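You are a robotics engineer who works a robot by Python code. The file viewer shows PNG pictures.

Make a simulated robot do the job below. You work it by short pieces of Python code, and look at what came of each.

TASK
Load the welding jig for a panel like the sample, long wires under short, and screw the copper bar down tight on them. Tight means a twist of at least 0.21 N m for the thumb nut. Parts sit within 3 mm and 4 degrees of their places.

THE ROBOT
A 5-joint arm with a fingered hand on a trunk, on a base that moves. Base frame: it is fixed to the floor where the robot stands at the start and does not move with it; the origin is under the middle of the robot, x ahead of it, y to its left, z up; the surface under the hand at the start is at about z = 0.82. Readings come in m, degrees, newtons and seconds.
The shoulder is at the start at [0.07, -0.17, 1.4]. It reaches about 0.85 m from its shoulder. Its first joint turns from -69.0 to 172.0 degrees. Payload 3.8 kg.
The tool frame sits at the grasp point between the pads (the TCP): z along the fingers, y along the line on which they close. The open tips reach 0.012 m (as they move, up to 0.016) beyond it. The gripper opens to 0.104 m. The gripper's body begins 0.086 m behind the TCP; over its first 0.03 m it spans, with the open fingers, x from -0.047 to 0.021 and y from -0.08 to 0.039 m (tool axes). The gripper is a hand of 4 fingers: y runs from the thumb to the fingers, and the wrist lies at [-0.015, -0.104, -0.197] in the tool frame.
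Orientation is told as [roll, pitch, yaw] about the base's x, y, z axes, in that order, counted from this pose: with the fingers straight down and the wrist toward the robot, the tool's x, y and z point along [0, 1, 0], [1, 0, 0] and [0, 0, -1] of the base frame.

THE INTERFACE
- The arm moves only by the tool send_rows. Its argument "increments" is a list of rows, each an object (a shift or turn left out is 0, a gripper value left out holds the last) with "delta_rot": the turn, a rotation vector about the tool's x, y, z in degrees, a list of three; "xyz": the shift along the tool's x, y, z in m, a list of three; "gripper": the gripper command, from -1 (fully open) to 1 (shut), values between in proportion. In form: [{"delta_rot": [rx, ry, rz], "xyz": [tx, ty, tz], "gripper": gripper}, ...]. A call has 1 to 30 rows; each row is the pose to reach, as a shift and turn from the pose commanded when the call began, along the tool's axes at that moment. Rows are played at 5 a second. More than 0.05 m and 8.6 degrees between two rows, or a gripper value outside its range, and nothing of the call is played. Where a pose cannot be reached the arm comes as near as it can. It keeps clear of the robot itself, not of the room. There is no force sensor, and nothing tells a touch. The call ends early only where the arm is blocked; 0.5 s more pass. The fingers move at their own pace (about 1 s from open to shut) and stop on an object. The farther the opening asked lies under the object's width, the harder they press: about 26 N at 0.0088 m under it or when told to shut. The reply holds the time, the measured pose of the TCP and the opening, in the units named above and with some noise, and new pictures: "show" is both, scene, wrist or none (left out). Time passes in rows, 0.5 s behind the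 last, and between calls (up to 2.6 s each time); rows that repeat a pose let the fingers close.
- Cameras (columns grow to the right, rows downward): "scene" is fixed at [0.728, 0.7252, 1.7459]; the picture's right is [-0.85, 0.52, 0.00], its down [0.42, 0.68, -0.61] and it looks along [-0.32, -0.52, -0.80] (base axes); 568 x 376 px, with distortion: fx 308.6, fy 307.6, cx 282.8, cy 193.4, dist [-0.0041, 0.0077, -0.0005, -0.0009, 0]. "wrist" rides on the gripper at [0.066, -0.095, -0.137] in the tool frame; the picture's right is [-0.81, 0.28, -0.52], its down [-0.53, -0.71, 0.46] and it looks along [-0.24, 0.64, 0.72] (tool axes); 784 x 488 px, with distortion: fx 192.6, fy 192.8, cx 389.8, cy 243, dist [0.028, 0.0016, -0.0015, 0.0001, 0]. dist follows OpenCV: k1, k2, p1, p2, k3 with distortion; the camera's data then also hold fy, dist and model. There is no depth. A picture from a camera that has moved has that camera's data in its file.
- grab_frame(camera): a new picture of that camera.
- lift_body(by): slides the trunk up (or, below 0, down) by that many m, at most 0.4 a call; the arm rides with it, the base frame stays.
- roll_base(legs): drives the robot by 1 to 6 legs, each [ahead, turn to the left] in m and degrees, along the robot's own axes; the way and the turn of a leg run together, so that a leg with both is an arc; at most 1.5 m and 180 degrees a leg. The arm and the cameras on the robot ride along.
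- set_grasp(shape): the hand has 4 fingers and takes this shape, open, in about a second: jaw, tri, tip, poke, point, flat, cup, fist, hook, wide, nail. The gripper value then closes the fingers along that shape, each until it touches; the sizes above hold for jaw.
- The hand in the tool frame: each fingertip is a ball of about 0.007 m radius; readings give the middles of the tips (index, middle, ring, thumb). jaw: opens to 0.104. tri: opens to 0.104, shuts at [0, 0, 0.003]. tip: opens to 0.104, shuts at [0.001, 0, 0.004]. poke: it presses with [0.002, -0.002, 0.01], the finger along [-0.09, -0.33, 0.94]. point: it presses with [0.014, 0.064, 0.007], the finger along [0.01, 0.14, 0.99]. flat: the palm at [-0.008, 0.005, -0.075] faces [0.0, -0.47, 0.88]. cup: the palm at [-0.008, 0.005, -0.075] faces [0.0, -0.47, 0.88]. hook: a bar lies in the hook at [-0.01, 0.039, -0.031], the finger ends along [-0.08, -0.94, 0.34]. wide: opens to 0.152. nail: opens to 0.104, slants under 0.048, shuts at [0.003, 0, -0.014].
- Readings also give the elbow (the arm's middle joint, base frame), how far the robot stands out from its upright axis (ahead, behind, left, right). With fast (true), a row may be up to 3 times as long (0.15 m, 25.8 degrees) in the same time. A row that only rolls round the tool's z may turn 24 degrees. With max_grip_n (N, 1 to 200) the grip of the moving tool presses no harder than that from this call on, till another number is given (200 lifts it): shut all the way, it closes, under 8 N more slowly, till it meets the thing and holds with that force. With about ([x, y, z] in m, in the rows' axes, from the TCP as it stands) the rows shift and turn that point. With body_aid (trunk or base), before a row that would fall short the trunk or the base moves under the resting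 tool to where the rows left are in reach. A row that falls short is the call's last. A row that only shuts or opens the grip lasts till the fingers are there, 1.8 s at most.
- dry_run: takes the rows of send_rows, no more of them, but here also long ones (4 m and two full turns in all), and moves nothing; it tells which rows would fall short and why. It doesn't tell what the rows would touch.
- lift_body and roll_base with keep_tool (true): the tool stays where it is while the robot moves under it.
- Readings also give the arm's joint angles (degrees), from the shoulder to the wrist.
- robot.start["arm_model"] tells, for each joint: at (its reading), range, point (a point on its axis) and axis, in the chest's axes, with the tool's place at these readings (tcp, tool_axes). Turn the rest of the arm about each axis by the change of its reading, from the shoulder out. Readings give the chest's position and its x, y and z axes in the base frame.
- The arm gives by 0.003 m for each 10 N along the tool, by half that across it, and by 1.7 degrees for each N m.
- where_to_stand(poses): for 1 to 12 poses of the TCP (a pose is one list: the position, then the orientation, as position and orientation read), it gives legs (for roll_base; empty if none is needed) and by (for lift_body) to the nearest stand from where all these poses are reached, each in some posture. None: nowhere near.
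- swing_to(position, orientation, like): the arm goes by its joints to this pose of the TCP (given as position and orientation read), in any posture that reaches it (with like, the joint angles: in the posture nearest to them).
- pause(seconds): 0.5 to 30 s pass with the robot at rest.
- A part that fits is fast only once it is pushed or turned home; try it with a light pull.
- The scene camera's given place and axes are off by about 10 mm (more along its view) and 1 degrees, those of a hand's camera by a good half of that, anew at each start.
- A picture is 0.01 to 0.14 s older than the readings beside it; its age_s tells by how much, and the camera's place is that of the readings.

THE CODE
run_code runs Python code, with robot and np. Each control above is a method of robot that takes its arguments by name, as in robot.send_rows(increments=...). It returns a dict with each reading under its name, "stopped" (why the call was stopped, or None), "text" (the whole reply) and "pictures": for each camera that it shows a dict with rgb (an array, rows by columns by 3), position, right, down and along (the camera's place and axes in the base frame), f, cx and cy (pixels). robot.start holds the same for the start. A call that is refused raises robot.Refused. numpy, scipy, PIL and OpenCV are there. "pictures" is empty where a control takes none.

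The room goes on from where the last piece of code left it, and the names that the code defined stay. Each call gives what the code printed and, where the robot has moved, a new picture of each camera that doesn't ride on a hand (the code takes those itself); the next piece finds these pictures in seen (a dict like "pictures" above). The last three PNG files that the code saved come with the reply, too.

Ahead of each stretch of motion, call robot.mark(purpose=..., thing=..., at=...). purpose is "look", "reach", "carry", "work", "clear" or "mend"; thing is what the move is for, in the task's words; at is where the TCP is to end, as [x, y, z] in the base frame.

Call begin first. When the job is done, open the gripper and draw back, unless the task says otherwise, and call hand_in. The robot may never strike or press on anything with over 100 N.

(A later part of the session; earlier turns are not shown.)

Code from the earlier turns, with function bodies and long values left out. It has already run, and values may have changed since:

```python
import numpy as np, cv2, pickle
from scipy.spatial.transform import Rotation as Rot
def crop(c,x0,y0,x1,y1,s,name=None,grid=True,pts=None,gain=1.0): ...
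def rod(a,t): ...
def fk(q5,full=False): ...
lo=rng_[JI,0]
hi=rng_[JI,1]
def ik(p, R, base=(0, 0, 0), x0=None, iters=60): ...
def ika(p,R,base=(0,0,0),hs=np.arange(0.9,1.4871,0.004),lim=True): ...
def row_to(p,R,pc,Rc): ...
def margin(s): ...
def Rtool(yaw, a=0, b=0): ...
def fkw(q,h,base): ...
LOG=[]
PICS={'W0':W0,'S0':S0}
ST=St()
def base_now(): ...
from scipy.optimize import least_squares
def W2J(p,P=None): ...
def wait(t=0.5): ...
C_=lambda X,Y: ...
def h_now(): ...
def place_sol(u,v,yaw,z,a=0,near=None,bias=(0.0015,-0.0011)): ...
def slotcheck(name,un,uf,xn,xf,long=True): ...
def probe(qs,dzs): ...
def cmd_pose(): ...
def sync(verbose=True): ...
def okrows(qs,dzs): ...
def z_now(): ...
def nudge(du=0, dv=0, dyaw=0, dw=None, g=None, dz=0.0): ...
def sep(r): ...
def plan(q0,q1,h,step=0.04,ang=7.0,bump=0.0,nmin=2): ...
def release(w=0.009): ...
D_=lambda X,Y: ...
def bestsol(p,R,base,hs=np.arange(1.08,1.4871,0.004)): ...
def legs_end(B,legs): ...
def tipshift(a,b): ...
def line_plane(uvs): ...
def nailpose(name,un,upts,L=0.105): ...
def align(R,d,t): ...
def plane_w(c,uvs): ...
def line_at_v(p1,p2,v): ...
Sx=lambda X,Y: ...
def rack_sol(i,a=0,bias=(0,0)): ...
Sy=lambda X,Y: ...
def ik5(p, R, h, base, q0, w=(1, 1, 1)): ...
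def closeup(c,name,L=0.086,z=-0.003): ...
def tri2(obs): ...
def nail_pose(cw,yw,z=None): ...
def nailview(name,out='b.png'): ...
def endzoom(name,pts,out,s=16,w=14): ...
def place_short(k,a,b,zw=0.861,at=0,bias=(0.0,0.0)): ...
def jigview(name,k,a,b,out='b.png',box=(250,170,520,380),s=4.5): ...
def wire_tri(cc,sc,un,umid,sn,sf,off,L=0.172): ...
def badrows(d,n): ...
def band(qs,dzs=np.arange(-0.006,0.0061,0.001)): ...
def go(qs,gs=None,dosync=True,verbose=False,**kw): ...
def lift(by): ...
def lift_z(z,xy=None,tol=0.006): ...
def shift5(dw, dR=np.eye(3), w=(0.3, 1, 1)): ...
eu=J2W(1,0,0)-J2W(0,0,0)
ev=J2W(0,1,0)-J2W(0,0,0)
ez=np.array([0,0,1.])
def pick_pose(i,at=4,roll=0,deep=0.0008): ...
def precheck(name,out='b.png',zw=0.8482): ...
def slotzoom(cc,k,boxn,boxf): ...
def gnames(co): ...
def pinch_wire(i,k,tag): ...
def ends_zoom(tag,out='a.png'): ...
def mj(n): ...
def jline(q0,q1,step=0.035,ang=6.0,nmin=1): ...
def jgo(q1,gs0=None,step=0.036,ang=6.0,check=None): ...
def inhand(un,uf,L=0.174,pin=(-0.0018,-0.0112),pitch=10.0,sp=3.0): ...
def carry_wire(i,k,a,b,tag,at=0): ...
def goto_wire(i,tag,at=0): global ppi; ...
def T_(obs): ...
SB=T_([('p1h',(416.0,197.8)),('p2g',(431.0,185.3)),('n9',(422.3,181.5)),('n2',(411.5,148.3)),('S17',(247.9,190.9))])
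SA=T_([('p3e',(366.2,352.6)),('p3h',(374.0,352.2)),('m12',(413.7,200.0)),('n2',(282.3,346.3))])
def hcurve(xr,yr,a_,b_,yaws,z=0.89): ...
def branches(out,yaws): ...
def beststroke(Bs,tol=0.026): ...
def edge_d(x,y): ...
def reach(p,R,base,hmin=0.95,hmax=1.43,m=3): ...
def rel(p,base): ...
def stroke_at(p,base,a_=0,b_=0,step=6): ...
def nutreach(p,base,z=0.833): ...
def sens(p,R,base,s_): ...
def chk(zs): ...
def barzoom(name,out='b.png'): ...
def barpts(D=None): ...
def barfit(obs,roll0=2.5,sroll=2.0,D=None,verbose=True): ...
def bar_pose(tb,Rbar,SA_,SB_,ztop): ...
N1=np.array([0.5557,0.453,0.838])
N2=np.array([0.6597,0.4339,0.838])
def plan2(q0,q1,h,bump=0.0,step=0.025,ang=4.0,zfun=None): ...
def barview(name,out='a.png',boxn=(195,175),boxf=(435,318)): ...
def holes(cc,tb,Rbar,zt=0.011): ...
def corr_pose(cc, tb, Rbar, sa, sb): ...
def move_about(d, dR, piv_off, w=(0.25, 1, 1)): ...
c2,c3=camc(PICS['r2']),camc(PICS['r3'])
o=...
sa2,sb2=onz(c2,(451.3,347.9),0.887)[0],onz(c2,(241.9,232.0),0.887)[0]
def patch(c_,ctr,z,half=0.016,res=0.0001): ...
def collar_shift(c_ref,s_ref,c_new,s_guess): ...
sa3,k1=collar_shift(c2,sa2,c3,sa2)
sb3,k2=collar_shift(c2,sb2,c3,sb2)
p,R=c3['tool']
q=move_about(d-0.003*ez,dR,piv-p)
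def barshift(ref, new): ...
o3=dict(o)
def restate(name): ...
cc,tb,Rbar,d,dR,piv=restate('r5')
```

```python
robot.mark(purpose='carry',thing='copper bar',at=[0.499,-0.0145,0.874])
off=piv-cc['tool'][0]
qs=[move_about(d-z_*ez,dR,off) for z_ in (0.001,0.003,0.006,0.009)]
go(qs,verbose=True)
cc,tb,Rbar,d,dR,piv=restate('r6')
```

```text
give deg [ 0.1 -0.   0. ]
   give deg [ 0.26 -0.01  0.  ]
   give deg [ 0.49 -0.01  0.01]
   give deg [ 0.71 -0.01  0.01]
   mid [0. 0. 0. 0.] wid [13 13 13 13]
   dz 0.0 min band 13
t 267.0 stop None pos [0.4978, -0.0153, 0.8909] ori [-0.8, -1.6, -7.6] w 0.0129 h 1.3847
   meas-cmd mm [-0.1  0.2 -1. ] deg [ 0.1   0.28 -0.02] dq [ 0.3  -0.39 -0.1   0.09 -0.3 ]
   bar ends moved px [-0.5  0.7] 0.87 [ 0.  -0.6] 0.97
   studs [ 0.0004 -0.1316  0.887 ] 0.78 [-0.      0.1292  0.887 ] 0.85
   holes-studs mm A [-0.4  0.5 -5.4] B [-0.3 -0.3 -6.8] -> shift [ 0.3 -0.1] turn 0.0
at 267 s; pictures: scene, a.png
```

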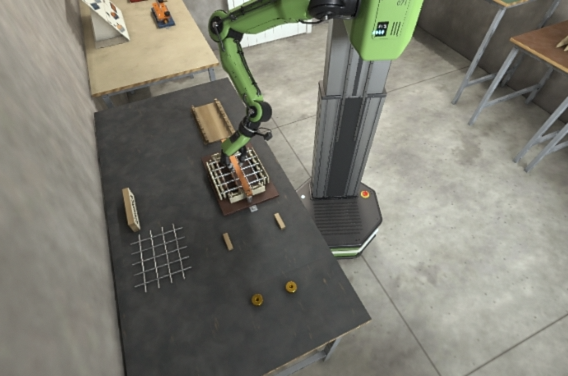

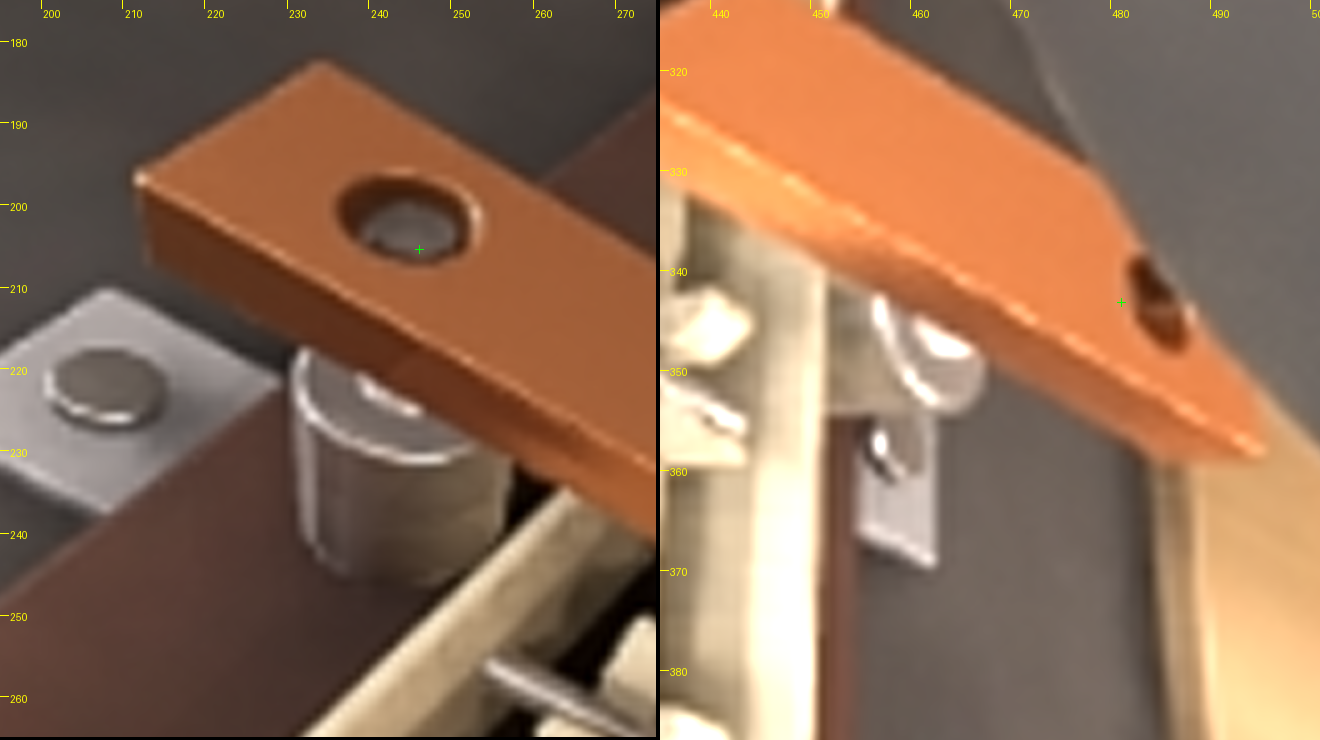

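```python
off=piv-cc['tool'][0]
qs=[move_about(d*0.7-z_*ez,dR,off) for z_ in (0.003,0.008,0.013,0.016,0.017)]
go(qs,verbose=True)
cc,tb,Rbar,d,dR,piv=restate('r7')
crop(cc,180,120,560,420,3.2,'b.png')
```

```text
give deg [ 0.21 -0.    0.  ]
   give deg [ 0.57 -0.01  0.01]
   give deg [ 0.92 -0.02  0.01]
   give deg [ 1.13 -0.02  0.01]
   give deg [ 1.2  -0.02  0.01]
   mid [0. 0. 0. 0. 0.] wid [13 13 13 13 13]
   dz 0.0 min band 13
t 268.1 stop None pos [0.4997, -0.0166, 0.8745] ori [-0.6, -0.6, -7.6] w 0.0131 h 1.3846
   meas-cmd mm [ 1.3 -0.8 -0.6] deg [0.29 0.05 0.01] dq [ 0.15 -0.08 -0.23  0.24  0.1 ]
   bar ends moved px [7.  5.7] 0.33 [-0.1 -7. ] 0.51
   studs [ 0.0006 -0.1324  0.887 ] 0.48 [-0.0042  0.125   0.887 ] 0.48
   holes-studs mm A [  9.6  -4.3 -25.8] B [  5.   -1.9 -22.9] -> shift [-7.3  3.1] turn -1.0
at 268 s; pictures: scene, a.png, b.png
```

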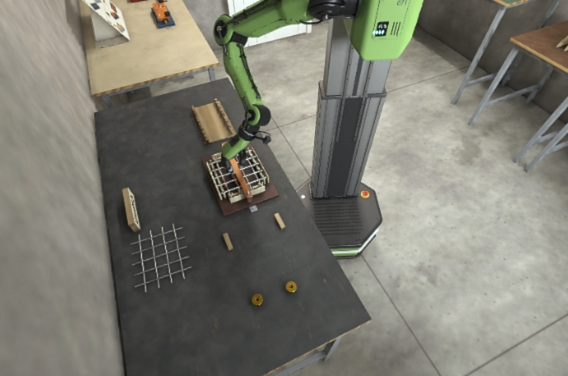

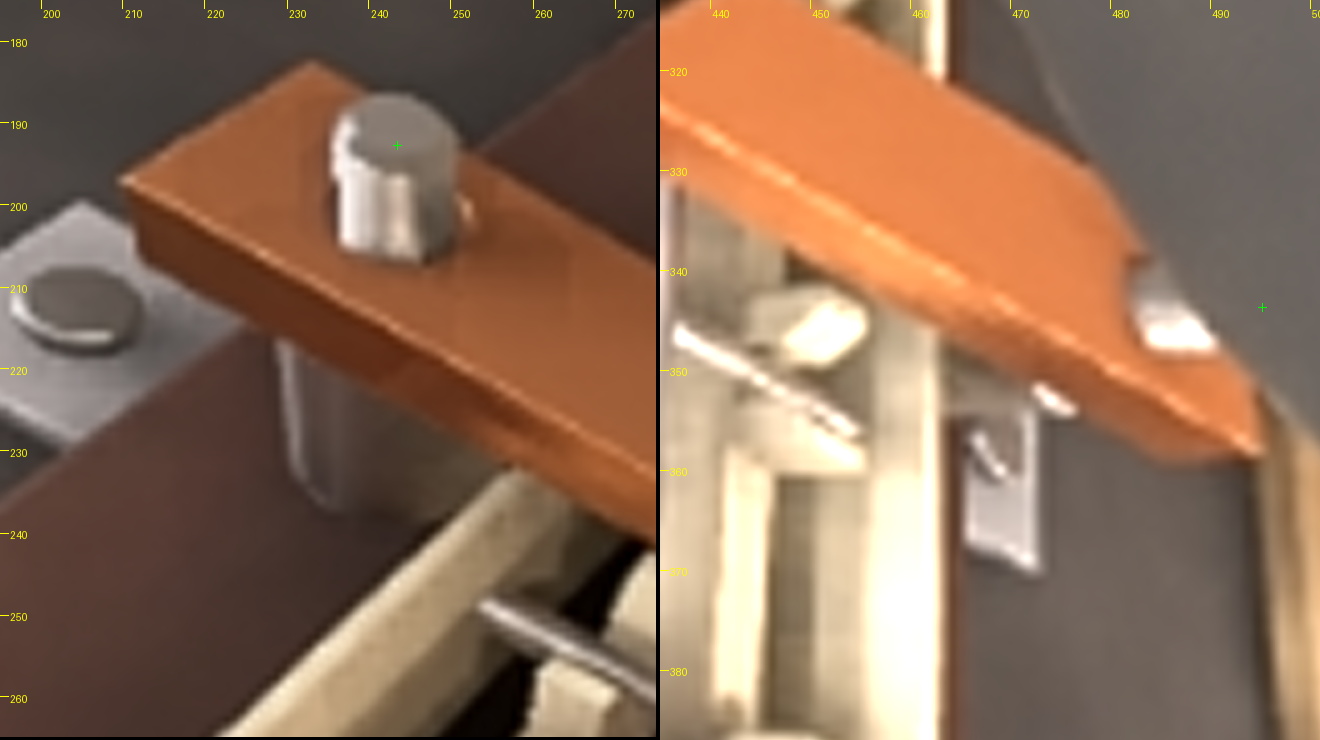

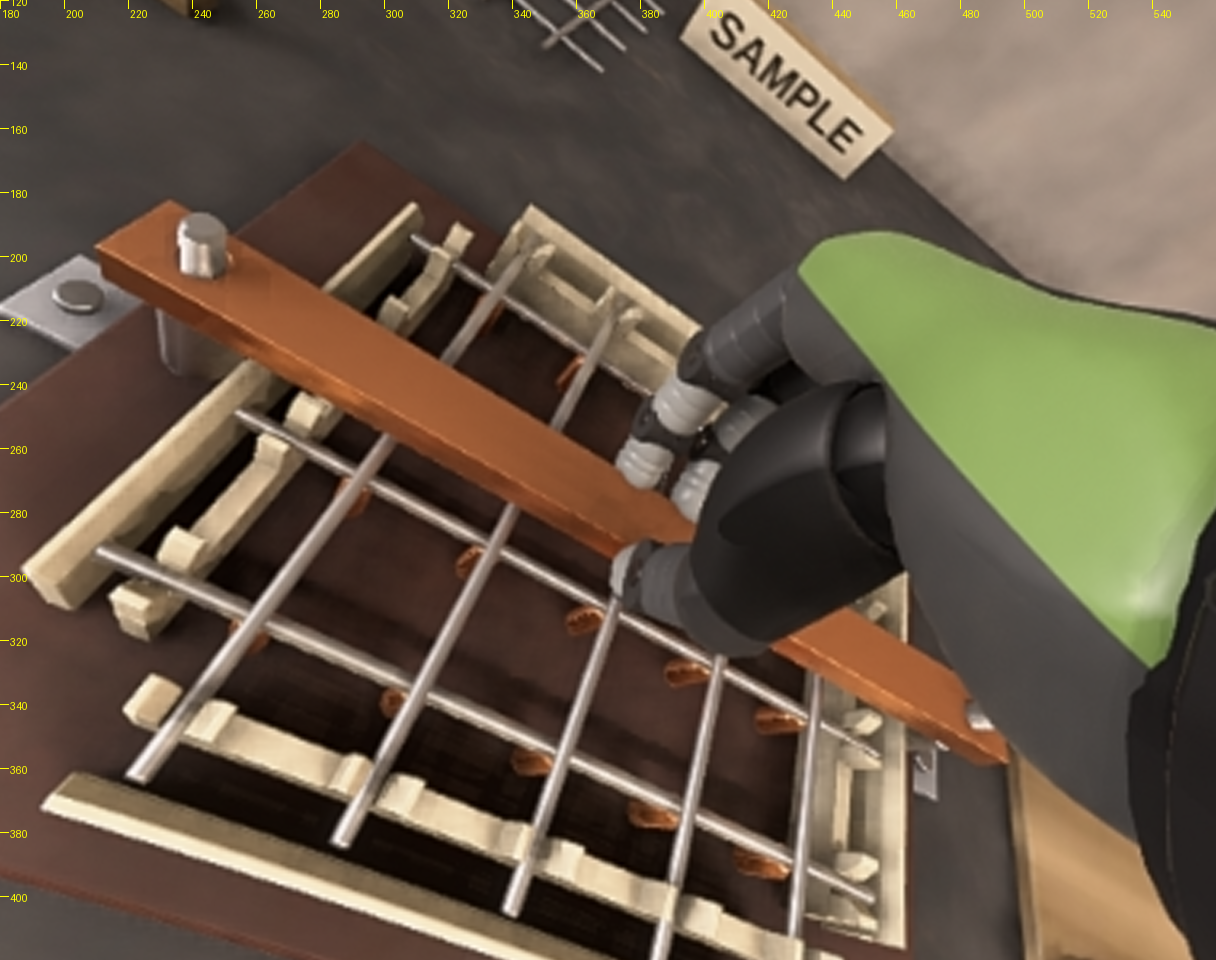

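```python
print(lo,hi,base_now(),h_now())
print(robot.start['arm_model'])
```

```text
[ -66.  -23.    2. -115. -172.] [170. 147. 144. 115. 172.] (np.float64(-0.019914285714285714), np.float64(0.015414285714285715), np.float64(60.85381151774965)) 1.38321
{'at': [-53.0, 100.59, 0.0, 62.54, 0.0, 27.46, 100.58], 'range': [[-66.0, 170.0], [-23.0, 147.0], [0.0, 0.0], [2.0, 144.0], [0.0, 0.0], [-115.0, 115.0], [-172.0, 172.0]], 'point': [[0.07, -0.1, 0.0001], [0.07, -0.1691, 0.0001], [0.0849, -0.2692, 0.0114], [0.1376, -0.5029, 0.0141], [0.1878, -0.5699, -0.0317], [0.3038, -0.6573, -0.1584], [0.3369, -0.6573, -0.2024]], 'axis': [[0.0, -1.0, 0.0003], [-0.6019, 0.0003, 0.7986], [0.0, 0.0, 0.0], [0.785, 0.1839, 0.5916], [0.0, 0.0, 0.0], [0.785, 0.1839, 0.5916], [0.6018, -0.0002, -0.7986]], 'slides': [False, False, False, False, False, False, False], 'tcp': [0.4083, -0.6423, -0.3557], 'tool_axes': [[-0.0001, 1.0, -0.0003], [1.0, 0.0001, 0.0], [0.0, -0.0003, -1.0]]}
at 268 s; pictures: none, as the robot has not moved
```

```python
B=base_now(); print(ST.q,h_now(),LOG[-1]['fingertips'] if 'fingertips' in LOG[-1] else LOG[-1].keys())
for nm,N in (('N1',N1),('N2',N2)):
    print(nm,N,rel(np.r_[N[:2],0.83],B))
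    for yw_,s_ in nutreach(N,B,z=0.835): print('  ',yw_,np.round(s_,2))
def spin_q(c,yaw,h,B,q0,a=-2.5,b=0,off=np.array([0,0.0008,0.0035])):
    # nut centre c exact, yaw exact, least tilt
    Rt=Rtool(yaw,a,b)
    def f(q):
        p,R=fkw(q,h,B); e=Rot.from_matrix(R@Rt.T).as_rotvec(degrees=True)
        return np.r_[(p+R@off-c)/0.0001,e[0],e[1],e[2]*3]
    r=least_squares(f,q0,bounds=(lo,hi)); return r.x,r.fun
cB=np.r_[SB[:2],0.888]
ys=np.arange(-66,91,6)
for br in branches(hcurve(*rel(cB,B)[:2],-2.5,0,ys,z=0.891),ys):
    print('branch'); 
    for y_,s_ in br: print('  ',y_,np.round(s_,3))
```

```text
[-46.6491  55.8756 115.1264 -68.9383 110.1974] 1.38321 [[0.0102, 0.015, 0.0036], [-0.0107, 0.015, 0.0029], [-0.0263, -0.0047, -0.0647], [-0.0013, -0.0139, 0.0028]]
N1 [0.5557 0.453  0.838 ] [ 0.6625 -0.2896  0.83  ]
   40 [ 34.9   12.37  71.91 -71.66  16.98   1.23]
   42 [ 33.31  11.22  56.87 -54.73  15.68   1.32]
   44 [ 39.81  10.07  29.92 -33.87  12.9    1.39]
N2 [0.6597 0.4339 0.838 ] [ 0.6965 -0.3897  0.83  ]
   28 [ 59.71  21.26  64.91 -90.67  17.69   1.03]
   28 [ 48.26  19.76  55.75 -70.78  21.96   1.18]
   30 [ 46.71  18.48  42.66 -55.79  21.17   1.26]
   32 [ 50.98  17.66  26.17 -42.95  18.5    1.3 ]
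branch
   -66 [-20.036  42.405 119.384 -88.893  84.873   1.342]
   -60 [-21.726  42.599 117.636 -82.111  81.307   1.354]
   -54 [-21.668  41.628 114.753 -75.53   76.056   1.368]
   -48 [-20.667  39.584 109.938 -67.829  69.598   1.384]
   -42 [-27.958  42.781 109.123 -57.929  70.587   1.406]
   -36 [-28.296  40.648 103.437 -48.465  64.385   1.438]
branch
   -36 [-61.997 103.831 125.12  -57.768 134.215   1.306]
   -30 [-55.2    92.154 123.66  -52.219 116.288   1.311]
   -24 [-51.973  86.107 121.347 -46.378 104.932   1.32 ]
   -18 [-50.245  81.787 118.27  -39.726  95.701   1.331]
   -12 [-49.7    79.486 115.138 -32.869  88.71    1.341]
   -6 [-49.998  80.26  112.917 -26.786  84.88    1.344]
   0 [-50.499  80.59  110.299 -20.3    80.596   1.348]
   6 [-51.186  82.063 108.083 -14.235  77.415   1.348]
   12 [-51.962  83.708 105.893  -8.248  74.344   1.348]
   18 [-52.808  85.493 103.758  -2.388  71.335   1.346]
   24 [-53.576  87.913 101.828   3.175  68.886   1.342]
   30 [-54.36   90.347  99.89    8.654  66.36    1.337]
   36 [-55.343  92.372  97.954  14.02   63.288   1.334]
   42 [-56.2    94.891  96.111  19.177  60.622   1.329]
   48 [-57.101  97.441  94.304  24.166  57.86    1.323]
   54 [-58.056 100.027  92.537  28.968  54.997   1.317]
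   60 [-59.077 102.654  90.805  33.568  52.026   1.311]
   66 [-60.178 105.326  89.094  37.956  48.941   1.305]
   72 [-61.376 108.046  87.386  42.127  45.733   1.3  ]
   78 [-62.687 110.815  85.65   46.081  42.398   1.295]
at 268 s; pictures: none, as the robot has not moved
```

```python
NOFF=np.array([-0.0006,0.0016,0.0032])
def spin_path(c,yaws,h,B,q0,**kw):
    out=[];q=np.array(q0[:5],float)
    for y_ in yaws:
        q,e=spin_q(c,y_,h,B,q,off=NOFF,**kw); out.append((q.copy(),e))
    return out
q18=np.array([-52.808,85.493,103.758,-2.388,71.335])
for a_ in (-2.5,0,3):
  for h_ in (1.31,1.32,1.33,1.34):
    up_=spin_path(cB,np.arange(18,97,6),h_,B,q18,a=a_); dn_=spin_path(cB,np.arange(12,-55,-6),h_,B,q18,a=a_)
    P_=dn_[::-1]+up_; ys=np.arange(-54,97,6)
    print('a',a_,'h',h_,' '.join('%d:%.1f%s'%(y_,np.hypot(e[3],e[4]),'!' if margin(np.r_[q,h_])<1.5 else '') for y_,(q,e) in zip(ys,P_)))
```

```text
a -2.5 h 1.31 -54:95.6! -48:91.2! -42:86.8! -36:82.5! -30:78.2! -24:74.0! -18:69.9! -12:66.2! -6:62.9! 0:60.3! 6:58.4! 12:56.1 18:53.7 24:51.0 30:48.3 36:45.4 42:42.4 48:39.2 54:36.0 60:32.7 66:29.3 72:25.9 78:22.4 84:19.0 90:15.6 96:12.3
a -2.5 h 1.32 -54:92.5! -48:87.9! -42:83.4! -36:78.9! -30:74.5! -24:70.3! -18:66.2! -12:62.6! -6:59.4! 0:57.1! 6:55.1 12:52.6 18:50.1 24:47.4 30:44.5 36:41.6 42:38.5 48:35.3 54:32.1 60:28.8 66:25.4 72:22.0 78:18.6 84:15.1 90:11.7 96:8.4
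a -2.5 h 1.33 -54:88.8! -48:84.0! -42:79.2! -36:74.6! -30:70.0! -24:65.8! -18:61.8! -12:58.3! -6:55.5! 0:53.4! 6:51.0 12:48.4 18:45.7 24:42.9 30:39.9 36:36.9 42:33.8 48:30.6 54:27.4 60:24.1 66:20.7 72:17.3 78:13.9 84:10.5 90:7.1 96:3.8
a -2.5 h 1.34 -54:8.2! -48:5.0! -42:4.1! -36:3.9 -30:3.4 -24:2.8 -18:37.8! -12:30.7! -6:26.5! 0:23.0! 6:19.7! 12:16.5! 18:39.6 24:36.5 30:33.4 36:30.2 42:27.0 48:23.7 54:20.5 60:17.2 66:13.9 72:10.7 78:7.5 84:4.2 90:0.8 96:2.5
a 0 h 1.31 -54:94.2! -48:89.7! -42:85.2! -36:80.7! -30:76.3! -24:72.0! -18:67.8! -12:64.0! -6:60.6! 0:58.0! 6:56.1! 12:53.9 18:51.6 24:49.0 30:46.4 36:43.6 42:40.7 48:37.8 54:34.7 60:31.6 66:28.5 72:25.3 78:22.1 84:18.9 90:15.8 96:12.8
a 0 h 1.32 -54:91.0! -48:86.4! -42:81.7! -36:77.1! -30:72.6! -24:68.2! -18:64.1! -12:60.4! -6:57.2! 0:54.8! 6:52.8! 12:50.5 18:48.0 24:45.4 30:42.7 36:39.8 42:36.9 48:33.9 54:30.9 60:27.7 66:24.6 72:21.4 78:18.2 84:15.1 90:12.0 96:9.0
a 0 h 1.33 -54:87.3! -48:82.4! -42:77.5! -36:72.7! -30:68.1! -24:63.7! -18:59.7! -12:56.1! -6:53.2! 0:51.2! 6:48.8 12:46.3 18:43.7 24:41.0 30:38.2 36:35.3 42:32.3 48:29.2 54:26.1 60:23.0 66:19.8 72:16.7 78:13.5 84:10.3 90:7.2 96:4.2
a 0 h 1.34 -54:82.7! -48:77.2! -42:71.9! -36:66.6! -30:61.8! -24:57.4! -18:53.6! -12:50.5! -6:48.2! 0:45.9 6:43.3 12:40.6 18:37.7 24:34.8 30:31.8 36:28.7 42:25.5 48:22.3 54:19.1 60:16.0 66:12.8 72:9.7 78:6.6 84:3.5 90:0.4 96:2.7
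a 3 h 1.31 -54:92.4! -48:87.7! -42:83.1! -36:78.5! -30:74.0! -24:69.5! -18:65.2! -12:61.3! -6:57.9! 0:55.2! 6:53.4! 12:51.3! 18:49.1 24:46.7 30:44.2 36:41.6 42:38.9 48:36.1 54:33.3 60:30.4 66:27.6 72:24.7 78:21.8 84:18.9 90:16.2 96:13.5
a 3 h 1.32 -54:89.2! -48:84.4! -42:79.6! -36:74.9! -30:70.2! -24:65.8! -18:61.5! -12:57.7! -6:54.5! 0:52.1! 6:50.2! 12:48.0 18:45.6 24:43.1 30:40.6 36:37.9 42:35.1 48:32.3 54:29.5 60:26.6 66:23.7 72:20.8 78:17.9 84:15.1 90:12.3 96:9.7
a 3 h 1.33 -54:85.4! -48:80.4! -42:75.4! -36:70.5! -30:65.7! -24:61.2! -18:57.1! -12:53.5! -6:50.6! 0:48.5! 6:46.3 12:43.9 18:41.4 24:38.8 30:36.1 36:33.4 42:30.6 48:27.7 54:24.8 60:21.9 66:18.9 72:16.0 78:13.1 84:10.3 90:7.6 96:4.9
a 3 h 1.34 -54:80.8! -48:75.3! -42:69.8! -36:64.5! -30:59.5! -24:55.0! -18:51.2! -12:48.0! -6:45.7! 0:43.4 6:40.9 12:38.3 18:35.6 24:32.8 30:29.9 36:26.9 42:23.9 48:20.9 54:17.8 60:14.8 66:11.7 72:8.7 78:5.8 84:2.9 90:0.2 96:2.5
at 268 s; pictures: none, as the robot has not moved
```

```python
for a_ in (-2.5,0,3):
  for h_ in (1.31,1.32,1.33,1.34):
    up_=spin_path(cB,np.arange(18,97,6)+61,h_,B,q18,a=a_); dn_=spin_path(cB,np.arange(12,-55,-6)+61,h_,B,q18,a=a_)
    P_=dn_[::-1]+up_; ys=np.arange(-54,97,6)+61
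    print('a',a_,'h',h_,' '.join('%d:%.1f%s'%(y_,np.hypot(e[3],e[4]),'!' if margin(np.r_[q,h_])<1.5 else '') for y_,(q,e) in zip(ys,P_)))
h_=1.33
up_=spin_path(cB,np.arange(18,97,6)+61,h_,B,q18); dn_=spin_path(cB,np.arange(12,-55,-6)+61,h_,B,q18)
for y_,(q,e) in zip(ys,dn_[::-1]+up_):
    p,R=fkw(q,h_,B); print(y_,np.round(q,1),np.round(Rot.from_matrix(Rtool(y_,0,0).T@R).as_rotvec(degrees=True),1))
```

```text
a -2.5 h 1.31 7:58.1! 13:55.7 19:53.2 25:50.6 31:47.8 37:44.9 43:41.8 49:38.7 55:35.5 61:32.1 67:28.8 73:25.3 79:21.9 85:18.4 91:15.0 97:11.7 103:8.6 109:5.7 115:3.1 121:0.9 127:1.0 133:2.5 139:3.5 145:4.2! 151:5.9! 157:9.5!
a -2.5 h 1.32 7:54.7 13:52.2 19:49.6 25:46.9 31:44.0 37:41.1 43:38.0 49:34.8 55:31.6 61:28.2 67:24.9 73:21.4 79:18.0 85:14.6 91:11.2 97:7.9 103:4.8 109:1.9 115:0.6 121:2.8 127:4.5 133:5.8 139:6.6! 145:7.3! 151:9.4! 157:12.6!
a -2.5 h 1.33 7:50.5 13:48.0 19:45.2 25:42.4 31:39.4 37:36.4 43:33.3 49:30.1 55:26.8 61:23.5 67:20.2 73:16.8 79:13.4 85:9.9 91:6.5 97:3.2 103:0.1 109:2.8 115:5.2 121:7.2 127:8.7 133:9.7 139:10.2! 145:11.3! 151:13.4! 157:16.2!
a -2.5 h 1.34 7:44.8 13:42.0 19:39.1 25:36.0 31:32.9 37:29.7 43:26.5 49:23.2 55:19.9 61:16.7 67:13.4 73:10.2 79:6.9 85:3.6 91:0.3 97:3.1 103:6.4 109:9.6 115:12.2 121:13.4 127:14.0! 133:14.4! 139:15.1! 145:16.4! 151:18.3! 157:20.8!
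a 0 h 1.31 7:55.8! 13:53.5 19:51.1 25:48.6 31:45.9 37:43.1 43:40.3 49:37.3 55:34.2 61:31.1 67:27.9 73:24.7 79:21.6 85:18.4 91:15.3 97:12.3 103:9.5 109:6.9 115:4.6 121:2.6 127:0.9 133:0.4 139:1.3! 145:1.9! 151:4.9! 157:9.0!
a 0 h 1.32 7:52.4 13:50.1 19:47.6 25:45.0 31:42.2 37:39.4 43:36.4 49:33.4 55:30.4 61:27.2 67:24.1 73:20.9 79:17.7 85:14.5 91:11.4 97:8.5 103:5.7 109:3.1 115:0.9 121:1.0 127:2.5 133:3.6 139:4.4! 145:5.4! 151:8.1! 157:11.6!
a 0 h 1.33 7:48.4 13:45.9 19:43.3 25:40.5 31:37.7 37:34.8 43:31.8 49:28.7 55:25.6 61:22.5 67:19.3 73:16.1 79:12.9 85:9.8 91:6.7 97:3.7 103:1.0 109:1.5 115:3.7 121:5.4 127:6.6 133:7.4! 139:8.0! 145:9.4! 151:11.8! 157:14.9!
a 0 h 1.34 7:42.8 13:40.1 19:37.2 25:34.3 31:31.3 37:28.2 43:25.0 49:21.8 55:18.6 61:15.4 67:12.3 73:9.1 79:6.0 85:3.0 91:0.1 97:3.2 103:6.1 109:8.7 115:10.3 121:11.2 127:11.7! 133:12.1! 139:13.0! 145:14.5! 151:16.6! 157:19.3!
a 3 h 1.31 7:53.1! 13:51.0 19:48.7 25:46.3 31:43.8 37:41.1 43:38.4 49:35.7 55:32.8 61:30.0 67:27.1 73:24.2 79:21.3 85:18.5 91:15.7 97:13.1 103:10.6 109:8.4 115:6.3 121:4.6 127:3.2 133:2.1 139:1.4! 145:1.8! 151:5.3! 157:9.2!
a 3 h 1.32 7:49.8! 13:47.6 19:45.2 25:42.7 31:40.1 37:37.4 43:34.7 49:31.9 55:29.0 61:26.1 67:23.2 73:20.3 79:17.4 85:14.6 91:11.9 97:9.3 103:6.9 109:4.7 115:2.7 121:1.1 127:0.2 133:1.1 139:1.7! 145:3.9! 151:7.3! 157:11.1!
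a 3 h 1.33 7:45.9 13:43.5 19:41.0 25:38.4 31:35.7 37:32.9 43:30.1 49:27.2 55:24.3 61:21.4 67:18.5 73:15.5 79:12.7 85:9.8 91:7.1 97:4.5 103:2.2 109:0.1 115:1.7 121:3.1 127:4.1 133:4.8! 139:5.6! 145:7.6! 151:10.5! 157:13.8!
a 3 h 1.34 7:40.5 13:37.9 19:35.1 25:32.3 31:29.4 37:26.4 43:23.4 49:20.4 55:17.3 61:14.2 67:11.2 73:8.2 79:5.3 85:2.5 91:0.3 97:2.9 103:5.2 109:6.8 115:7.8 121:8.5! 127:8.9! 133:9.6! 139:10.8! 145:12.6! 151:14.9! 157:17.7!
7 [-63.1  98.7  92.9  13.7 164.5] [37.8 30.6 -1.8]
13 [-62.2  97.9  93.3  12.9 158. ] [33.9 31.3 -1.8]
19 [-61.4  97.2  93.7  12.4 151.5] [30.  31.5 -1.8]
25 [-60.6  96.6  94.   12.  145. ] [26.2 31.2 -1.7]
31 [-59.8  96.   94.3  11.9 138.5] [22.5 30.5 -1.6]
37 [-59.1  95.5  94.5  11.8 132. ] [19.  29.4 -1.6]
43 [-58.5  95.   94.8  12.  125.3] [15.6 27.9 -1.4]
49 [-57.8  94.5  95.   12.3 118.6] [12.4 26.2 -1.3]
55 [-57.2  94.   95.2  12.7 111.9] [ 9.4 24.1 -1.2]
61 [-56.6  93.4  95.3  13.4 105.1] [ 6.5 21.7 -1.1]
67 [-56.1  92.9  95.4  14.2  98.2] [ 3.9 19.1 -0.9]
73 [-55.6  92.4  95.4  15.1  91.4] [ 1.5 16.3 -0.8]
79 [-55.3  92.1  95.4  16.2  84.6] [-0.5 13.2 -0.6]
85 [-55.1  92.   95.5  17.2  78. ] [-2.   9.9 -0.4]
91 [-55.2  92.3  95.6  18.2  71.6] [-3.   6.5 -0.3]
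97 [-55.6  93.2  95.7  18.9  65.7] [-3.1  3.2 -0.1]
103 [-56.4  94.7  95.9  19.5  60.3] [-2.5  0.1 -0. ]
109 [-57.5  96.9  96.1  20.1  55.6] [-1.2 -2.4  0.1]
115 [-59.   99.8  96.   20.8  51.8] [ 0.8 -4.1  0.1]
121 [-60.7 103.3  95.6  22.1  48.7] [ 2.9 -4.9  0.1]
127 [-62.6 106.8  94.7  24.   45.9] [ 4.7 -4.8  0.1]
133 [-64.5 110.3  93.5  26.5  43.1] [ 6.1 -4.3  0. ]
139 [-66.  112.9  92.1  29.2  39.6] [ 6.8 -4.1  0. ]
145 [-66.  112.4  91.9  30.6  32.5] [ 6.3 -7.1  0.2]
151 [-66.  111.7  91.7  32.   25.3] [  6.  -10.3   0.4]
157 [-66.  110.9  91.5  33.2  17.9] [  6.1 -13.8   0.7]
at 268 s; pictures: none, as the robot has not moved
```

```python
print(len(LOG),LOG[-1].keys())
hs=[(round(l['time'],1),round(1.4874-l['trunk travel left (down, up)'][1],3)) for l in LOG]
print([ (b[0],round(b[1]-a[1],3)) for a,b in zip(hs[:-1],hs[1:]) if abs(b[1]-a[1])>0.0015])
# dry-run: go to the stroke's start at the present trunk height and sweep
h_=h_now(); sync()
def dry(poses):
    return robot.dry_run(increments=[row_to(*tochest(p,R),ST.p,ST.R) for p,R in poses])
def tochest(p,R):
    B=base_now(); Rb=rod([0,0,1],np.radians(B[2])); return Rb.T@(np.array(p)-[B[0],B[1],h_now()]),Rb.T@R
for hh in (1.345,1.335):
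    z=0.891+h_-hh
    poses=[(np.r_[SB[:2],z],Rtool(61+y_,-2.5,0)) for y_ in [30,24,18,12,6,0,-6,-12,-18,-24,-30]]
    print(dry(poses)['text'][:900]); print()
```

```text
164 dict_keys(['stopped', 'text', 'time', 'position', 'orientation', 'gripper_width', 'shape', 'fingertips', 'joint angles', 'elbow', "joints allow a turn about the tool's z of", 'trunk travel left (down, up)', 'robot x, y, heading', 'stands out', 'chest position', 'chest axes'])
[(11.0, -0.056), (14.4, -0.005), (17.6, 0.117), (23.7, -0.046), (25.9, -0.005), (28.1, 0.051), (33.7, -0.101), (37.0, 0.086), (41.9, -0.041), (43.4, -0.012), (46.3, 0.052), (51.8, -0.083), (53.5, -0.003), (55.8, 0.068), (62.7, -0.052), (65.4, 0.05), (71.7, -0.071), (73.9, 0.063), (87.1, 0.067), (91.2, -0.037), (91.9, -0.003), (92.7, -0.003), (94.4, 0.012), (95.2, 0.014), (100.3, -0.11), (102.5, -0.027), (103.2, -0.003), (107.1, 0.119), (113.5, -0.05), (119.6, -0.012), (121.6, 0.035), (122.6, 0.02), (125.8, -0.004), (133.4, -0.039), (136.1, 0.04), (138.1, -0.044), (141.1, 0.045), (146.3, -0.182), (147.1, 0.003), (147.6, 0.004), (149.6, 0.006), (151.9, 0.02), (153.7, -0.022), (158.0, 0.156), (161.5, -0.024), (163.7, 0.042), (170.8, -0.274), (172.4, -0.013), (177.4, 0.278), (181.9, -0.023), (184.3, 0.042), (193.1, -0.24), (194.7, -0.012), (200.0, 0.241), (206.8, -0.026), (209.0, 0.042), (215.6, -0.206), (216.5, -0.017), (221.1, 0.202), (227.1, -0.03), (229.4, 0.042), (235.1, -0.134), (236.0, -0.018), (239.0, 0.1), (250.7, -0.076), (251.4, -0.004), (254.5, 0.02), (256.0, 0.081), (258.1, 0.002), (265.1, -0.029)]
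   sync mm [-0.   0.2  0. ] [0.05 0.02 0.  ]
would fall short: row 1, 2, 3, 4, 5, 6, 9, 10, 11 (row 1: the arm can't take that pose from this posture; short by 0.121 m and 88.0 degrees; no clear posture reaches the last pose from here; it does with the tool turned by [-13.0, -8.0, -1.0] degrees about the base axes; with body_aid the robot looks for a place from which the rows are in reach)
fingertips at the last pose, as now bent (base frame): [[0.521, 0.126, 0.926], [0.532, 0.109, 0.927], [0.521, 0.084, 0.994], [0.502, 0.102, 0.926]]

would fall short: row 1, 2, 3, 4, 5, 6, 7, 8, 10, 11 (row 1: the arm can't take that pose from this posture; short by 0.125 m and 88.0 degrees; no clear posture reaches the last pose from here; with body_aid the robot looks for a place from which the rows are in reach)
fingertips at the last pose, as now bent (base frame): [[0.521, 0.126, 0.936], [0.532, 0.109, 0.937], [0.521, 0.084, 1.004], [0.502, 0.102, 0.936]]
at 268 s; pictures: scene
```

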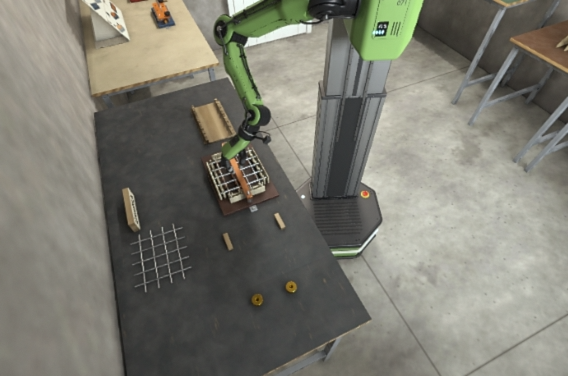

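```python
def dryq(qpath,poses):
    rows=[row_to(*fk(q),ST.p,ST.R) for q in qpath]+[row_to(*tochest(p,R),ST.p,ST.R) for p,R in poses]
    d=robot.dry_run(increments=rows); return sorted(k-len(qpath) for k in badrows(d,len(rows))),d['text']
B=base_now(); h_=h_now()
x12,_=ik(np.r_[SB[:2],0.891],Rtool(61+12,-2.5,0),B,np.array([-51.962,83.708,105.893,-8.248,74.344,1.348])); print(x12)
qp=[ST.q+(x12[:5]-ST.q)*u for u in np.linspace(0,1,11)[1:]]
for dz in (-0.02,-0.012,-0.008,-0.004,0,0.004,0.008,0.012,0.02):
    z=0.891+h_-x12[5]+dz
    for ysw in ([12,18,24,30,36,42,48,54,60],[12,6,0,-6,-12,-18,-24,-30]):
        bad,t=dryq(qp,[(np.r_[SB[:2],z],Rtool(61+y_,-2.5,0)) for y_ in ysw])
        print(dz,'bad',[ysw[k] if k>=0 else 'p%d'%k for k in bad],t[t.find('('):][:150].replace('\n',' '))
```

```text
[-52.016   83.5155 105.7768  -8.0268  74.0332   1.3483]
-0.02 bad [12, 18, 24, 30, 36, 42, 48, 54, 60] (row 11: the arm can't take that pose from this posture; short by 0.018 m and 0.0 degrees; no clear posture reaches the last pose from here; with body
-0.02 bad [12, 6, 0, -6, -12, -18, -24, -30] (row 11: the arm can't take that pose from this posture; short by 0.018 m and 0.0 degrees; no clear posture reaches the last pose from here; with body
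-0.012 bad [12, 18, 24, 30, 36, 42, 48, 54, 60] (row 11: the arm can't take that pose from this posture; short by 0.01 m and 0.0 degrees; no clear posture reaches the last pose from here; it does wi
-0.012 bad [12, 6, 0, -6, -12, -18, -24, -30] (row 11: the arm can't take that pose from this posture; short by 0.01 m and 0.0 degrees; the last pose is in reach with the trunk moved by -0.05 m; w
-0.008 bad [12, 18, 24, 30, 36, 42, 48, 54, 60] (row 11: the arm can't take that pose from this posture; short by 0.006 m and 0.0 degrees; no clear posture reaches the last pose from here; it does w
-0.008 bad [12, 6, 0, -6, -12, -18, -24, -30] (row 11: the arm can't take that pose from this posture; short by 0.006 m and 0.0 degrees; no clear posture reaches the last pose from here; it does w
-0.004 bad [18, 24, 30, 36, 42, 48, 54, 60] (row 12: the arm can't take that pose from this posture; short by 0.002 m and 6.0 degrees; no clear posture reaches the last pose from here; with body
-0.004 bad [-6, -12, -18, -24, -30] (row 14: the arm can't take that pose from this posture; short by 0.002 m and 3.0 degrees; no clear posture reaches the last pose from here; it does w
0 bad [24, 30, 36, 42, 48, 54, 60] (row 13: the arm can't take that pose from this posture; short by 0.002 m and 3.0 degrees; no clear posture reaches the last pose from here; with body
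0 bad [-12, -18, -24, -30] (row 15: the arm can't take that pose from this posture; short by 0.002 m and 3.0 degrees; no clear posture reaches the last pose from here; it does w
0.004 bad [12, 36, 42, 48, 54, 60] (row 11: the arm can't take that pose from this posture; short by 0.004 m and 0.0 degrees; no clear posture reaches the last pose from here; with body
0.004 bad [12, 6, 0, -18, -24, -30] (row 11: the arm can't take that pose from this posture; short by 0.004 m and 0.0 degrees; no clear posture reaches the last pose from here; it does w
0.008 bad [12, 18, 24, 36, 42, 48, 54, 60] (row 11: the arm can't take that pose from this posture; short by 0.008 m and 0.0 degrees; no clear posture reaches the last pose from here; it does w
0.008 bad [12, 6, 0, -6, -24, -30] (row 11: the arm can't take that pose from this posture; short by 0.008 m and 0.0 degrees; no clear posture reaches the last pose from here; it does w
0.012 bad [12, 18, 24, 30, 42, 48, 54, 60] (row 11: the arm can't take that pose from this posture; short by 0.013 m and 0.0 degrees; no clear posture reaches the last pose from here; it does w
0.012 bad [12, 6, 0, -6, -12, -24, -30] (row 11: the arm can't take that pose from this posture; short by 0.013 m and 0.0 degrees; no clear posture reaches the last pose from here; with body
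0.02 bad [12, 18, 24, 30, 36, 42, 54, 60] (row 11: the arm can't take that pose from this posture; short by 0.021 m and 0.0 degrees; no clear posture reaches the last pose from here; with body
0.02 bad [12, 6, 0, -6, -12, -18, -24, -30] (row 11: the arm can't take that pose from this posture; short by 0.021 m and 0.0 degrees; no clear posture reaches the last pose from here; with body
at 268 s; pictures: scene
```

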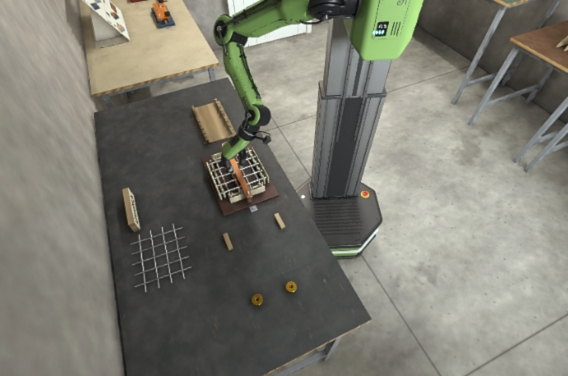

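```python
import time
def fk_jac(q):
    p,R=fk(q); J=np.zeros((6,5))
    for j in range(5):
        qq=np.array(q,float); qq[j]+=0.01; p2,R2=fk(qq); J[:3,j]=(p2-p)/0.01; D=R2@R.T; J[3:,j]=np.array([D[2,1]-D[1,2],D[0,2]-D[2,0],D[1,0]-D[0,1]])/2/0.01
    return p,R,J
def pinch_q(cl,ydir,q0,off=NOFF,it=12):
    # chest frame: centre cl exact, tool y along ydir exact; roll about y free
    q=np.array(q0[:5],float)
    for _ in range(it):
        p,R,J=fk_jac(q); o=R@off; y=R[:,1]
        e=np.r_[cl-p-o,(R[:,0]@np.cross(y,ydir))*0.1,(R[:,2]@np.cross(y,ydir))*0.1]
        if np.abs(e).max()<2e-5: return q,True
        Jc=np.vstack([J[:3]+np.cross(J[3:].T,o).T,0.1*R[:,0]@J[3:],0.1*R[:,2]@J[3:]])
        dq=np.linalg.lstsq(Jc,e,rcond=1e-6)[0]; q+=dq*min(1,12/np.abs(dq).max())
    return q,False
def bof(q,yaw,a0):
    p,R=fk(q); D=Rtool(yaw,a0,0).T@R; return np.degrees(np.arctan2(D[0,2],D[2,2]))
def sweep(cl,yaw0,q0,a0=-2.5,bmax=20,step=4):
    out=[]
    for sg in (1,-1):
        q=np.array(q0[:5]); L=[]; y_=yaw0 if sg==1 else yaw0-step
        while abs(y_-yaw0)<200:
            q2,ok=pinch_q(cl,Rtool(y_,a0,0)[:,1],q)
            if not ok or np.abs(q2-q).max()>16 or min((q2-lo).min(),(hi-q2).min())<2: break
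            b=bof(q2,y_,a0)
            if abs(b)>bmax: break
            q=q2; L.append((y_,b,q)); y_+=sg*step
        out=L if sg==1 else L[::-1]+out
    return out
def best_at(xr,yr,bmax=20,a0=-2.5,z=0.888,show=False,ystep=12):
    res=[]
    for yw_ in np.arange(-132,121,ystep):
        for s_ in ika(np.array([xr,yr,z+0.003]),Rtool(yw_,a0,0),(0,0,0),hs=np.arange(1.0,1.484,0.006)):
            if margin(s_)<2: continue
            S_=sweep(np.array([xr,yr,z-s_[5]]),yw_,s_,a0,bmax)
            if S_: res.append((S_[-1][0]-S_[0][0],S_[0][0],S_[-1][0],round(s_[5],3),yw_,S_))
    res.sort(key=lambda r:-r[0]); return res
t0=time.time(); B=base_now()
for nm,S_ in (('B',SB),('A',SA)):
    r_=rel(S_,B); print(nm,np.round(r_,3))
    for bm in (5,10,20,30):
        res=best_at(r_[0],r_[1],bm); print('  bmax',bm,[r[:4] for r in res[:4]])
print(time.time()-t0)
```

```text
B [ 0.342 -0.42   0.887]
  bmax 5 [(np.int64(20), np.int64(52), np.int64(72), np.float64(1.31)), (np.int64(20), np.int64(64), np.int64(84), np.float64(1.301)), (np.int64(16), np.int64(-24), np.int64(-8), np.float64(1.339)), (np.int64(16), np.int64(-12), np.int64(4), np.float64(1.348))]
  bmax 10 [(np.int64(36), np.int64(-28), np.int64(8), np.float64(1.348)), (np.int64(36), np.int64(32), np.int64(68), np.float64(1.322)), (np.int64(36), np.int64(44), np.int64(80), np.float64(1.31)), (np.int64(36), np.int64(52), np.int64(88), np.float64(1.301))]
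  bmax 20 [(np.int64(76), np.int64(-80), np.int64(-4), np.float64(1.321)), (np.int64(76), np.int64(-72), np.int64(4), np.float64(1.339)), (np.int64(76), np.int64(-64), np.int64(12), np.float64(1.348)), (np.int64(68), np.int64(24), np.int64(92), np.float64(1.31))]
  bmax 30 [(np.int64(120), np.int64(-64), np.int64(56), np.float64(1.355)), (np.int64(84), np.int64(-88), np.int64(-4), np.float64(1.302)), (np.int64(84), np.int64(8), np.int64(92), np.float64(1.31)), (np.int64(80), np.int64(-52), np.int64(28), np.float64(1.385))]
A [ 0.102 -0.518  0.887]
  bmax 5 [(np.int64(12), np.int64(-104), np.int64(-92), np.float64(1.445)), (np.int64(12), np.int64(20), np.int64(32), np.float64(1.44)), (np.int64(8), np.int64(8), np.int64(16), np.float64(1.469))]
  bmax 10 [(np.int64(24), np.int64(-112), np.int64(-88), np.float64(1.445)), (np.int64(24), np.int64(0), np.int64(24), np.float64(1.469)), (np.int64(24), np.int64(12), np.int64(36), np.float64(1.44))]
  bmax 20 [(np.int64(52), np.int64(-132), np.int64(-80), np.float64(1.445)), (np.int64(52), np.int64(-12), np.int64(40), np.float64(1.469)), (np.int64(52), np.int64(-4), np.int64(48), np.float64(1.44))]
  bmax 30 [(np.int64(72), np.int64(-24), np.int64(48), np.float64(1.469)), (np.int64(72), np.int64(-16), np.int64(56), np.float64(1.44)), (np.int64(56), np.int64(-136), np.int64(-80), np.float64(1.445))]
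7.481420993804932
at 268 s; pictures: none, as the robot has not moved
```

```python
def spin_fast(cl,Rt,q0,off=NOFF,it=15):
    # chest frame: centre and yaw exact, least tilt
    q=np.array(q0[:5],float)
    for _ in range(it):
        p,R,J=fk_jac(q); o=R@off; ev_=Rot.from_matrix(Rt@R.T).as_rotvec()
        e=np.r_[(cl-p-o)*100,ev_*[1,1,30]]
        Jc=np.vstack([(J[:3]+np.cross(J[3:].T,o).T)*100,J[3:]*np.array([1,1,30])[:,None]])
        dq=np.linalg.lstsq(Jc,e,rcond=1e-8)[0]; q+=dq*min(1,10/np.abs(dq).max())
        if np.abs(dq).max()<0.02: return q,np.degrees(np.hypot(*ev_[:2])),True
    return q,99,False
def sweep2(cl,yaw0,q0,a0,b0,tmax,step=4):
    out=[]
    for sg in (1,-1):
        q=np.array(q0[:5]); L=[]; y_=yaw0 if sg==1 else yaw0-step
        while abs(y_-yaw0)<200:
            q2,t_,ok=spin_fast(cl,Rtool(y_,a0,b0),q)
            if not ok or t_>tmax or np.abs(q2-q).max()>18 or min((q2-lo).min(),(hi-q2).min())<2: break
            q=q2; L.append((y_,t_,q)); y_+=sg*step
        out=L if sg==1 else L[::-1]+out
    return out
def best2(xr,yr,a0=-2.5,b0=0,tmax=4,z=0.888,ystep=12):
    res=[]
    for yw_ in np.arange(-144,133,ystep):
        for s_ in ika(np.array([xr,yr,z+0.003]),Rtool(yw_,a0,b0),(0,0,0),hs=np.arange(0.95,1.484,0.006)):
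            if margin(s_)<2: continue
            x,e=ik(np.array([xr,yr,z])-Rtool(yw_,a0,b0)@NOFF,Rtool(yw_,a0,b0),(0,0,0),s_)
            S_=sweep2(np.array([xr,yr,z-x[5]]),yw_,x,a0,b0,tmax)
            if S_: res.append((int(S_[-1][0]-S_[0][0]),int(S_[0][0]),int(S_[-1][0]),round(float(x[5]),3),yw_,S_))
    res.sort(key=lambda r:-r[0]); return res
t0=time.time()
TAB={}
for yr in np.arange(0.1,-0.71,-0.1):
    row=[]
    for xr in np.arange(0.1,0.71,0.1):
        if np.hypot(xr,yr)<0.44 or time.time()-t0>100: row.append('      -       '); continue
        res=best2(xr,yr,ystep=18); TAB[(round(xr,2),round(yr,2))]=res
        row.append('%3d@%4d h%.2f'%(res[0][0],res[0][1],res[0][3]) if res else '      x       ')
    print('%.1f'%yr,' | '.join(row))
print(time.time()-t0)
```

```text
0.1       -        |       -        |       -        |       -        |       x        |       x        |       x       
0.0       -        |       -        |       -        |       -        |       x        |       x        |   8@  14 h1.39
-0.1       -        |       -        |       -        |       -        |       x        |       x        |       x       
-0.2       -        |       -        |       -        |  20@  28 h1.15 |       x        |       x        |       x       
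-0.3       -        |       -        |       -        |  52@  78 h1.21 |  16@  -8 h1.20 |       x        |   8@ -22 h1.36
-0.4       -        |  32@ -98 h1.33 |  88@ -62 h1.37 |  40@  60 h1.25 |  16@ -62 h1.25 |   8@ -40 h1.37 |       x       
-0.5   8@  14 h1.46 |  40@-124 h1.48 | 140@-128 h1.39 |  52@-126 h1.34 |  16@ -80 h1.29 |   8@ -58 h1.00 |   8@ -40 h1.00
-0.6   8@  -4 h1.46 |  76@ -86 h1.46 |  44@ -48 h1.38 |  52@-158 h1.33 |  16@ -98 h1.23 |   8@ -58 h0.97 |       x       
-0.7  56@ -84 h1.46 |  44@ -66 h1.40 |  24@ -44 h1.33 |  16@-116 h1.35 |   8@ -76 h0.97 |       x        |       x       
10.97203016281128
at 268 s; pictures: none, as the robot has not moved
```

```python
t0=time.time()
xs=np.arange(0.22,0.381,0.02)
print('      '+' | '.join('     %.2f     '%x for x in xs))
for yr in np.arange(-0.40,-0.601,-0.025):
    row=[]
    for xr in xs:
        res=best2(xr,yr,tmax=3,ystep=12); TAB[(round(xr,3),round(yr,3))]=res
        row.append('%3d@%4d h%.2f'%(res[0][0],res[0][1],res[0][3]) if res else '      x       ')
    print('%.3f'%yr,' | '.join(row))
print(time.time()-t0)
```

```text
0.22      |      0.24      |      0.26      |      0.28      |      0.30      |      0.32      |      0.34      |      0.36      |      0.38     
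-0.400  36@ -96 h1.32 |  36@ -92 h1.32 |  44@ -92 h1.31 |  52@ -92 h1.33 |  72@ -52 h1.38 |  92@ -64 h1.36 |  48@ -20 h1.34 |  36@  -8 h1.33 |  28@  64 h1.27
-0.425  40@-108 h1.36 |  48@-112 h1.37 |  56@-104 h1.35 |  64@-104 h1.35 |  92@ -72 h1.38 | 100@ -80 h1.37 |  44@ -24 h1.35 |  32@ -12 h1.34 |  24@ -84 h1.31
-0.450  44@-116 h1.40 |  56@-120 h1.39 |  68@-120 h1.40 | 136@-128 h1.41 | 136@-120 h1.39 | 132@-116 h1.37 |  64@-112 h1.37 |  36@-104 h1.33 |  28@-100 h1.31
-0.475  40@-112 h1.42 |  52@-116 h1.42 |  76@-128 h1.43 | 136@-128 h1.41 | 136@-128 h1.40 | 132@-120 h1.38 |  80@-128 h1.40 |  56@-120 h1.37 |  48@-116 h1.35
-0.500  40@-112 h1.45 |  52@-116 h1.44 | 120@-128 h1.45 | 120@-124 h1.43 | 128@-120 h1.40 | 108@-144 h1.44 | 100@-148 h1.42 | 100@-156 h1.41 |  68@-136 h1.38
-0.525  40@-112 h1.47 | 104@-116 h1.47 | 108@-128 h1.47 | 108@-132 h1.46 | 108@-140 h1.46 | 112@-152 h1.46 | 124@-172 h1.45 | 112@-176 h1.42 | 112@-180 h1.40
-0.550  48@-104 h1.47 |  96@-112 h1.47 |  96@-120 h1.47 | 100@-132 h1.47 | 104@-144 h1.47 | 120@-168 h1.47 | 112@-168 h1.45 | 104@-168 h1.44 |  96@-172 h1.40
-0.575  80@ -96 h1.47 |  76@-100 h1.47 |  60@ -64 h1.42 |  48@ -52 h1.40 |  44@ -44 h1.39 | 104@-160 h1.47 |  92@-164 h1.45 |  80@-160 h1.43 |  72@-168 h1.38
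-0.600  64@ -88 h1.48 |  52@ -68 h1.44 |  48@ -56 h1.41 |  48@ -52 h1.39 |  40@ -44 h1.38 |  80@-152 h1.47 |  68@-156 h1.44 |  60@-152 h1.42 |  52@-160 h1.37
74.09558773040771
at 268 s; pictures: none, as the robot has not moved
```

```python
def path_for(xr,yr,h,ys,a0=-2.5,b0=0,z=0.888,q0=None,y0=None):
    cl=np.array([xr,yr,z-h]); i0=int(np.argmin(np.abs(ys-(y0 if y0 is not None else -60)))); Q={}
    for rng in (range(i0,len(ys)),range(i0-1,-1,-1)):
        q=np.array(q0 if i0 not in Q else Q[i0][0])
        for i in rng:
            q,t_,ok=spin_fast(cl,Rtool(ys[i],a0,b0),q,it=25); Q[i]=(q.copy(),t_)
    return np.array([Q[i][0] for i in range(len(ys))]),np.array([Q[i][1] for i in range(len(ys))])
res=TAB[(0.3,-0.45)][0]; S_=res[5]
for y_,t_,q in S_[::2]: print(y_,round(t_,1),np.round(q,1))
q60=[q for y_,t_,q in S_ if y_==-60][0]
from scipy.optimize import minimize
for (ya,yb) in ((-120,0),(-110,10),(-128,8),(-105,-5)):
    ys=np.linspace(ya,yb,17)
    def cost(x):
        Q,T=path_for(x[0],x[1],x[2],ys,q0=q60); m=min((Q-lo).min(),(hi-Q).min())
        return T.max()+max(0,4-m)
    r=minimize(cost,[0.3,-0.46,1.39],method='Nelder-Mead',options=dict(initial_simplex=np.array([0.3,-0.46,1.39])+np.r_[np.zeros((1,3)),np.eye(3)*0.01],xatol=5e-4,fatol=0.02,maxfev=150))
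    Q,T=path_for(*r.x,ys,q0=q60); print((ya,yb),np.round(r.x,3),round(r.fun,2),np.round(T,1),np.round(Q.min(0)),np.round(Q.max(0)))
```

```text
-120 0.4 [  -7.9   33.9  101.1 -113.   118.7]
-112 1.1 [ -11.2   35.2  104.1 -108.6  114.1]
-104 1.5 [ -14.4   36.7  106.7 -103.8  109.7]
-96 1.6 [-17.7  38.3 109.  -98.7 105.6]
-88 1.5 [-21.   40.2 110.9 -93.2 101.8]
-80 1.2 [-24.5  42.3 112.4 -87.3  98.4]
-72 0.8 [-28.   44.8 113.4 -80.9  95.5]
-64 0.4 [-31.6  47.6 114.1 -74.1  93. ]
-56 0.1 [-35.3  50.9 114.3 -66.9  91.1]
-48 0.1 [-38.9  54.6 113.9 -59.3  89.6]
-40 0.3 [-42.3  58.7 113.  -51.4  88.4]
-32 0.8 [-45.5  62.8 111.7 -43.7  86.9]
-24 1.6 [-48.1  66.7 110.  -36.1  85. ]
-16 2.3 [-50.3  70.2 108.  -28.6  82.5]
-8 2.8 [-52.1  73.1 105.6 -20.9  79.3]
0 2.6 [-53.2  75.1 102.7 -12.6  75.2]
8 1.3 [-53.4  75.5  99.4  -4.   69.4]
16 1.6 [-52.9  74.6  96.6   3.4  61.5]
(-120, 0) [ 0.305 -0.469  1.394] 0.74 [0.4 0.3 0.6 0.7 0.6 0.4 0.  0.3 0.6 0.7 0.7 0.4 0.  0.5 0.7 0.5 0.5] [ -50.   35.   97. -110.   71.] [ -7.  71. 110.  -8. 118.]
(-110, 10) [ 0.313 -0.457  1.381] 1.27 [1.1 1.3 1.2 0.9 0.5 0.  0.5 1.  1.2 1.2 0.9 0.2 0.5 1.1 1.3 0.6 1.3] [ -52.   36.   97. -108.   67.] [ -9.  75. 113.  -1. 111.]
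(-128, 8) [ 0.282 -0.473  1.41 ] 2.39 [2.4 1.1 0.2 0.4 0.7 0.9 0.9 0.9 0.9 1.1 1.5 1.9 2.3 2.4 1.9 0.4 2.4] [ -51.   34.   92. -111.   60.] [ -7.  68. 109.   2. 125.]
(-105, -5) [ 0.301 -0.475  1.401] 0.49 [0.3 0.5 0.5 0.4 0.2 0.  0.2 0.4 0.5 0.5 0.3 0.1 0.2 0.4 0.5 0.2 0.5] [-49.  38.  97. -99.  72.] [-14.  68. 108. -11. 110.]
at 268 s; pictures: none, as the robot has not moved
```

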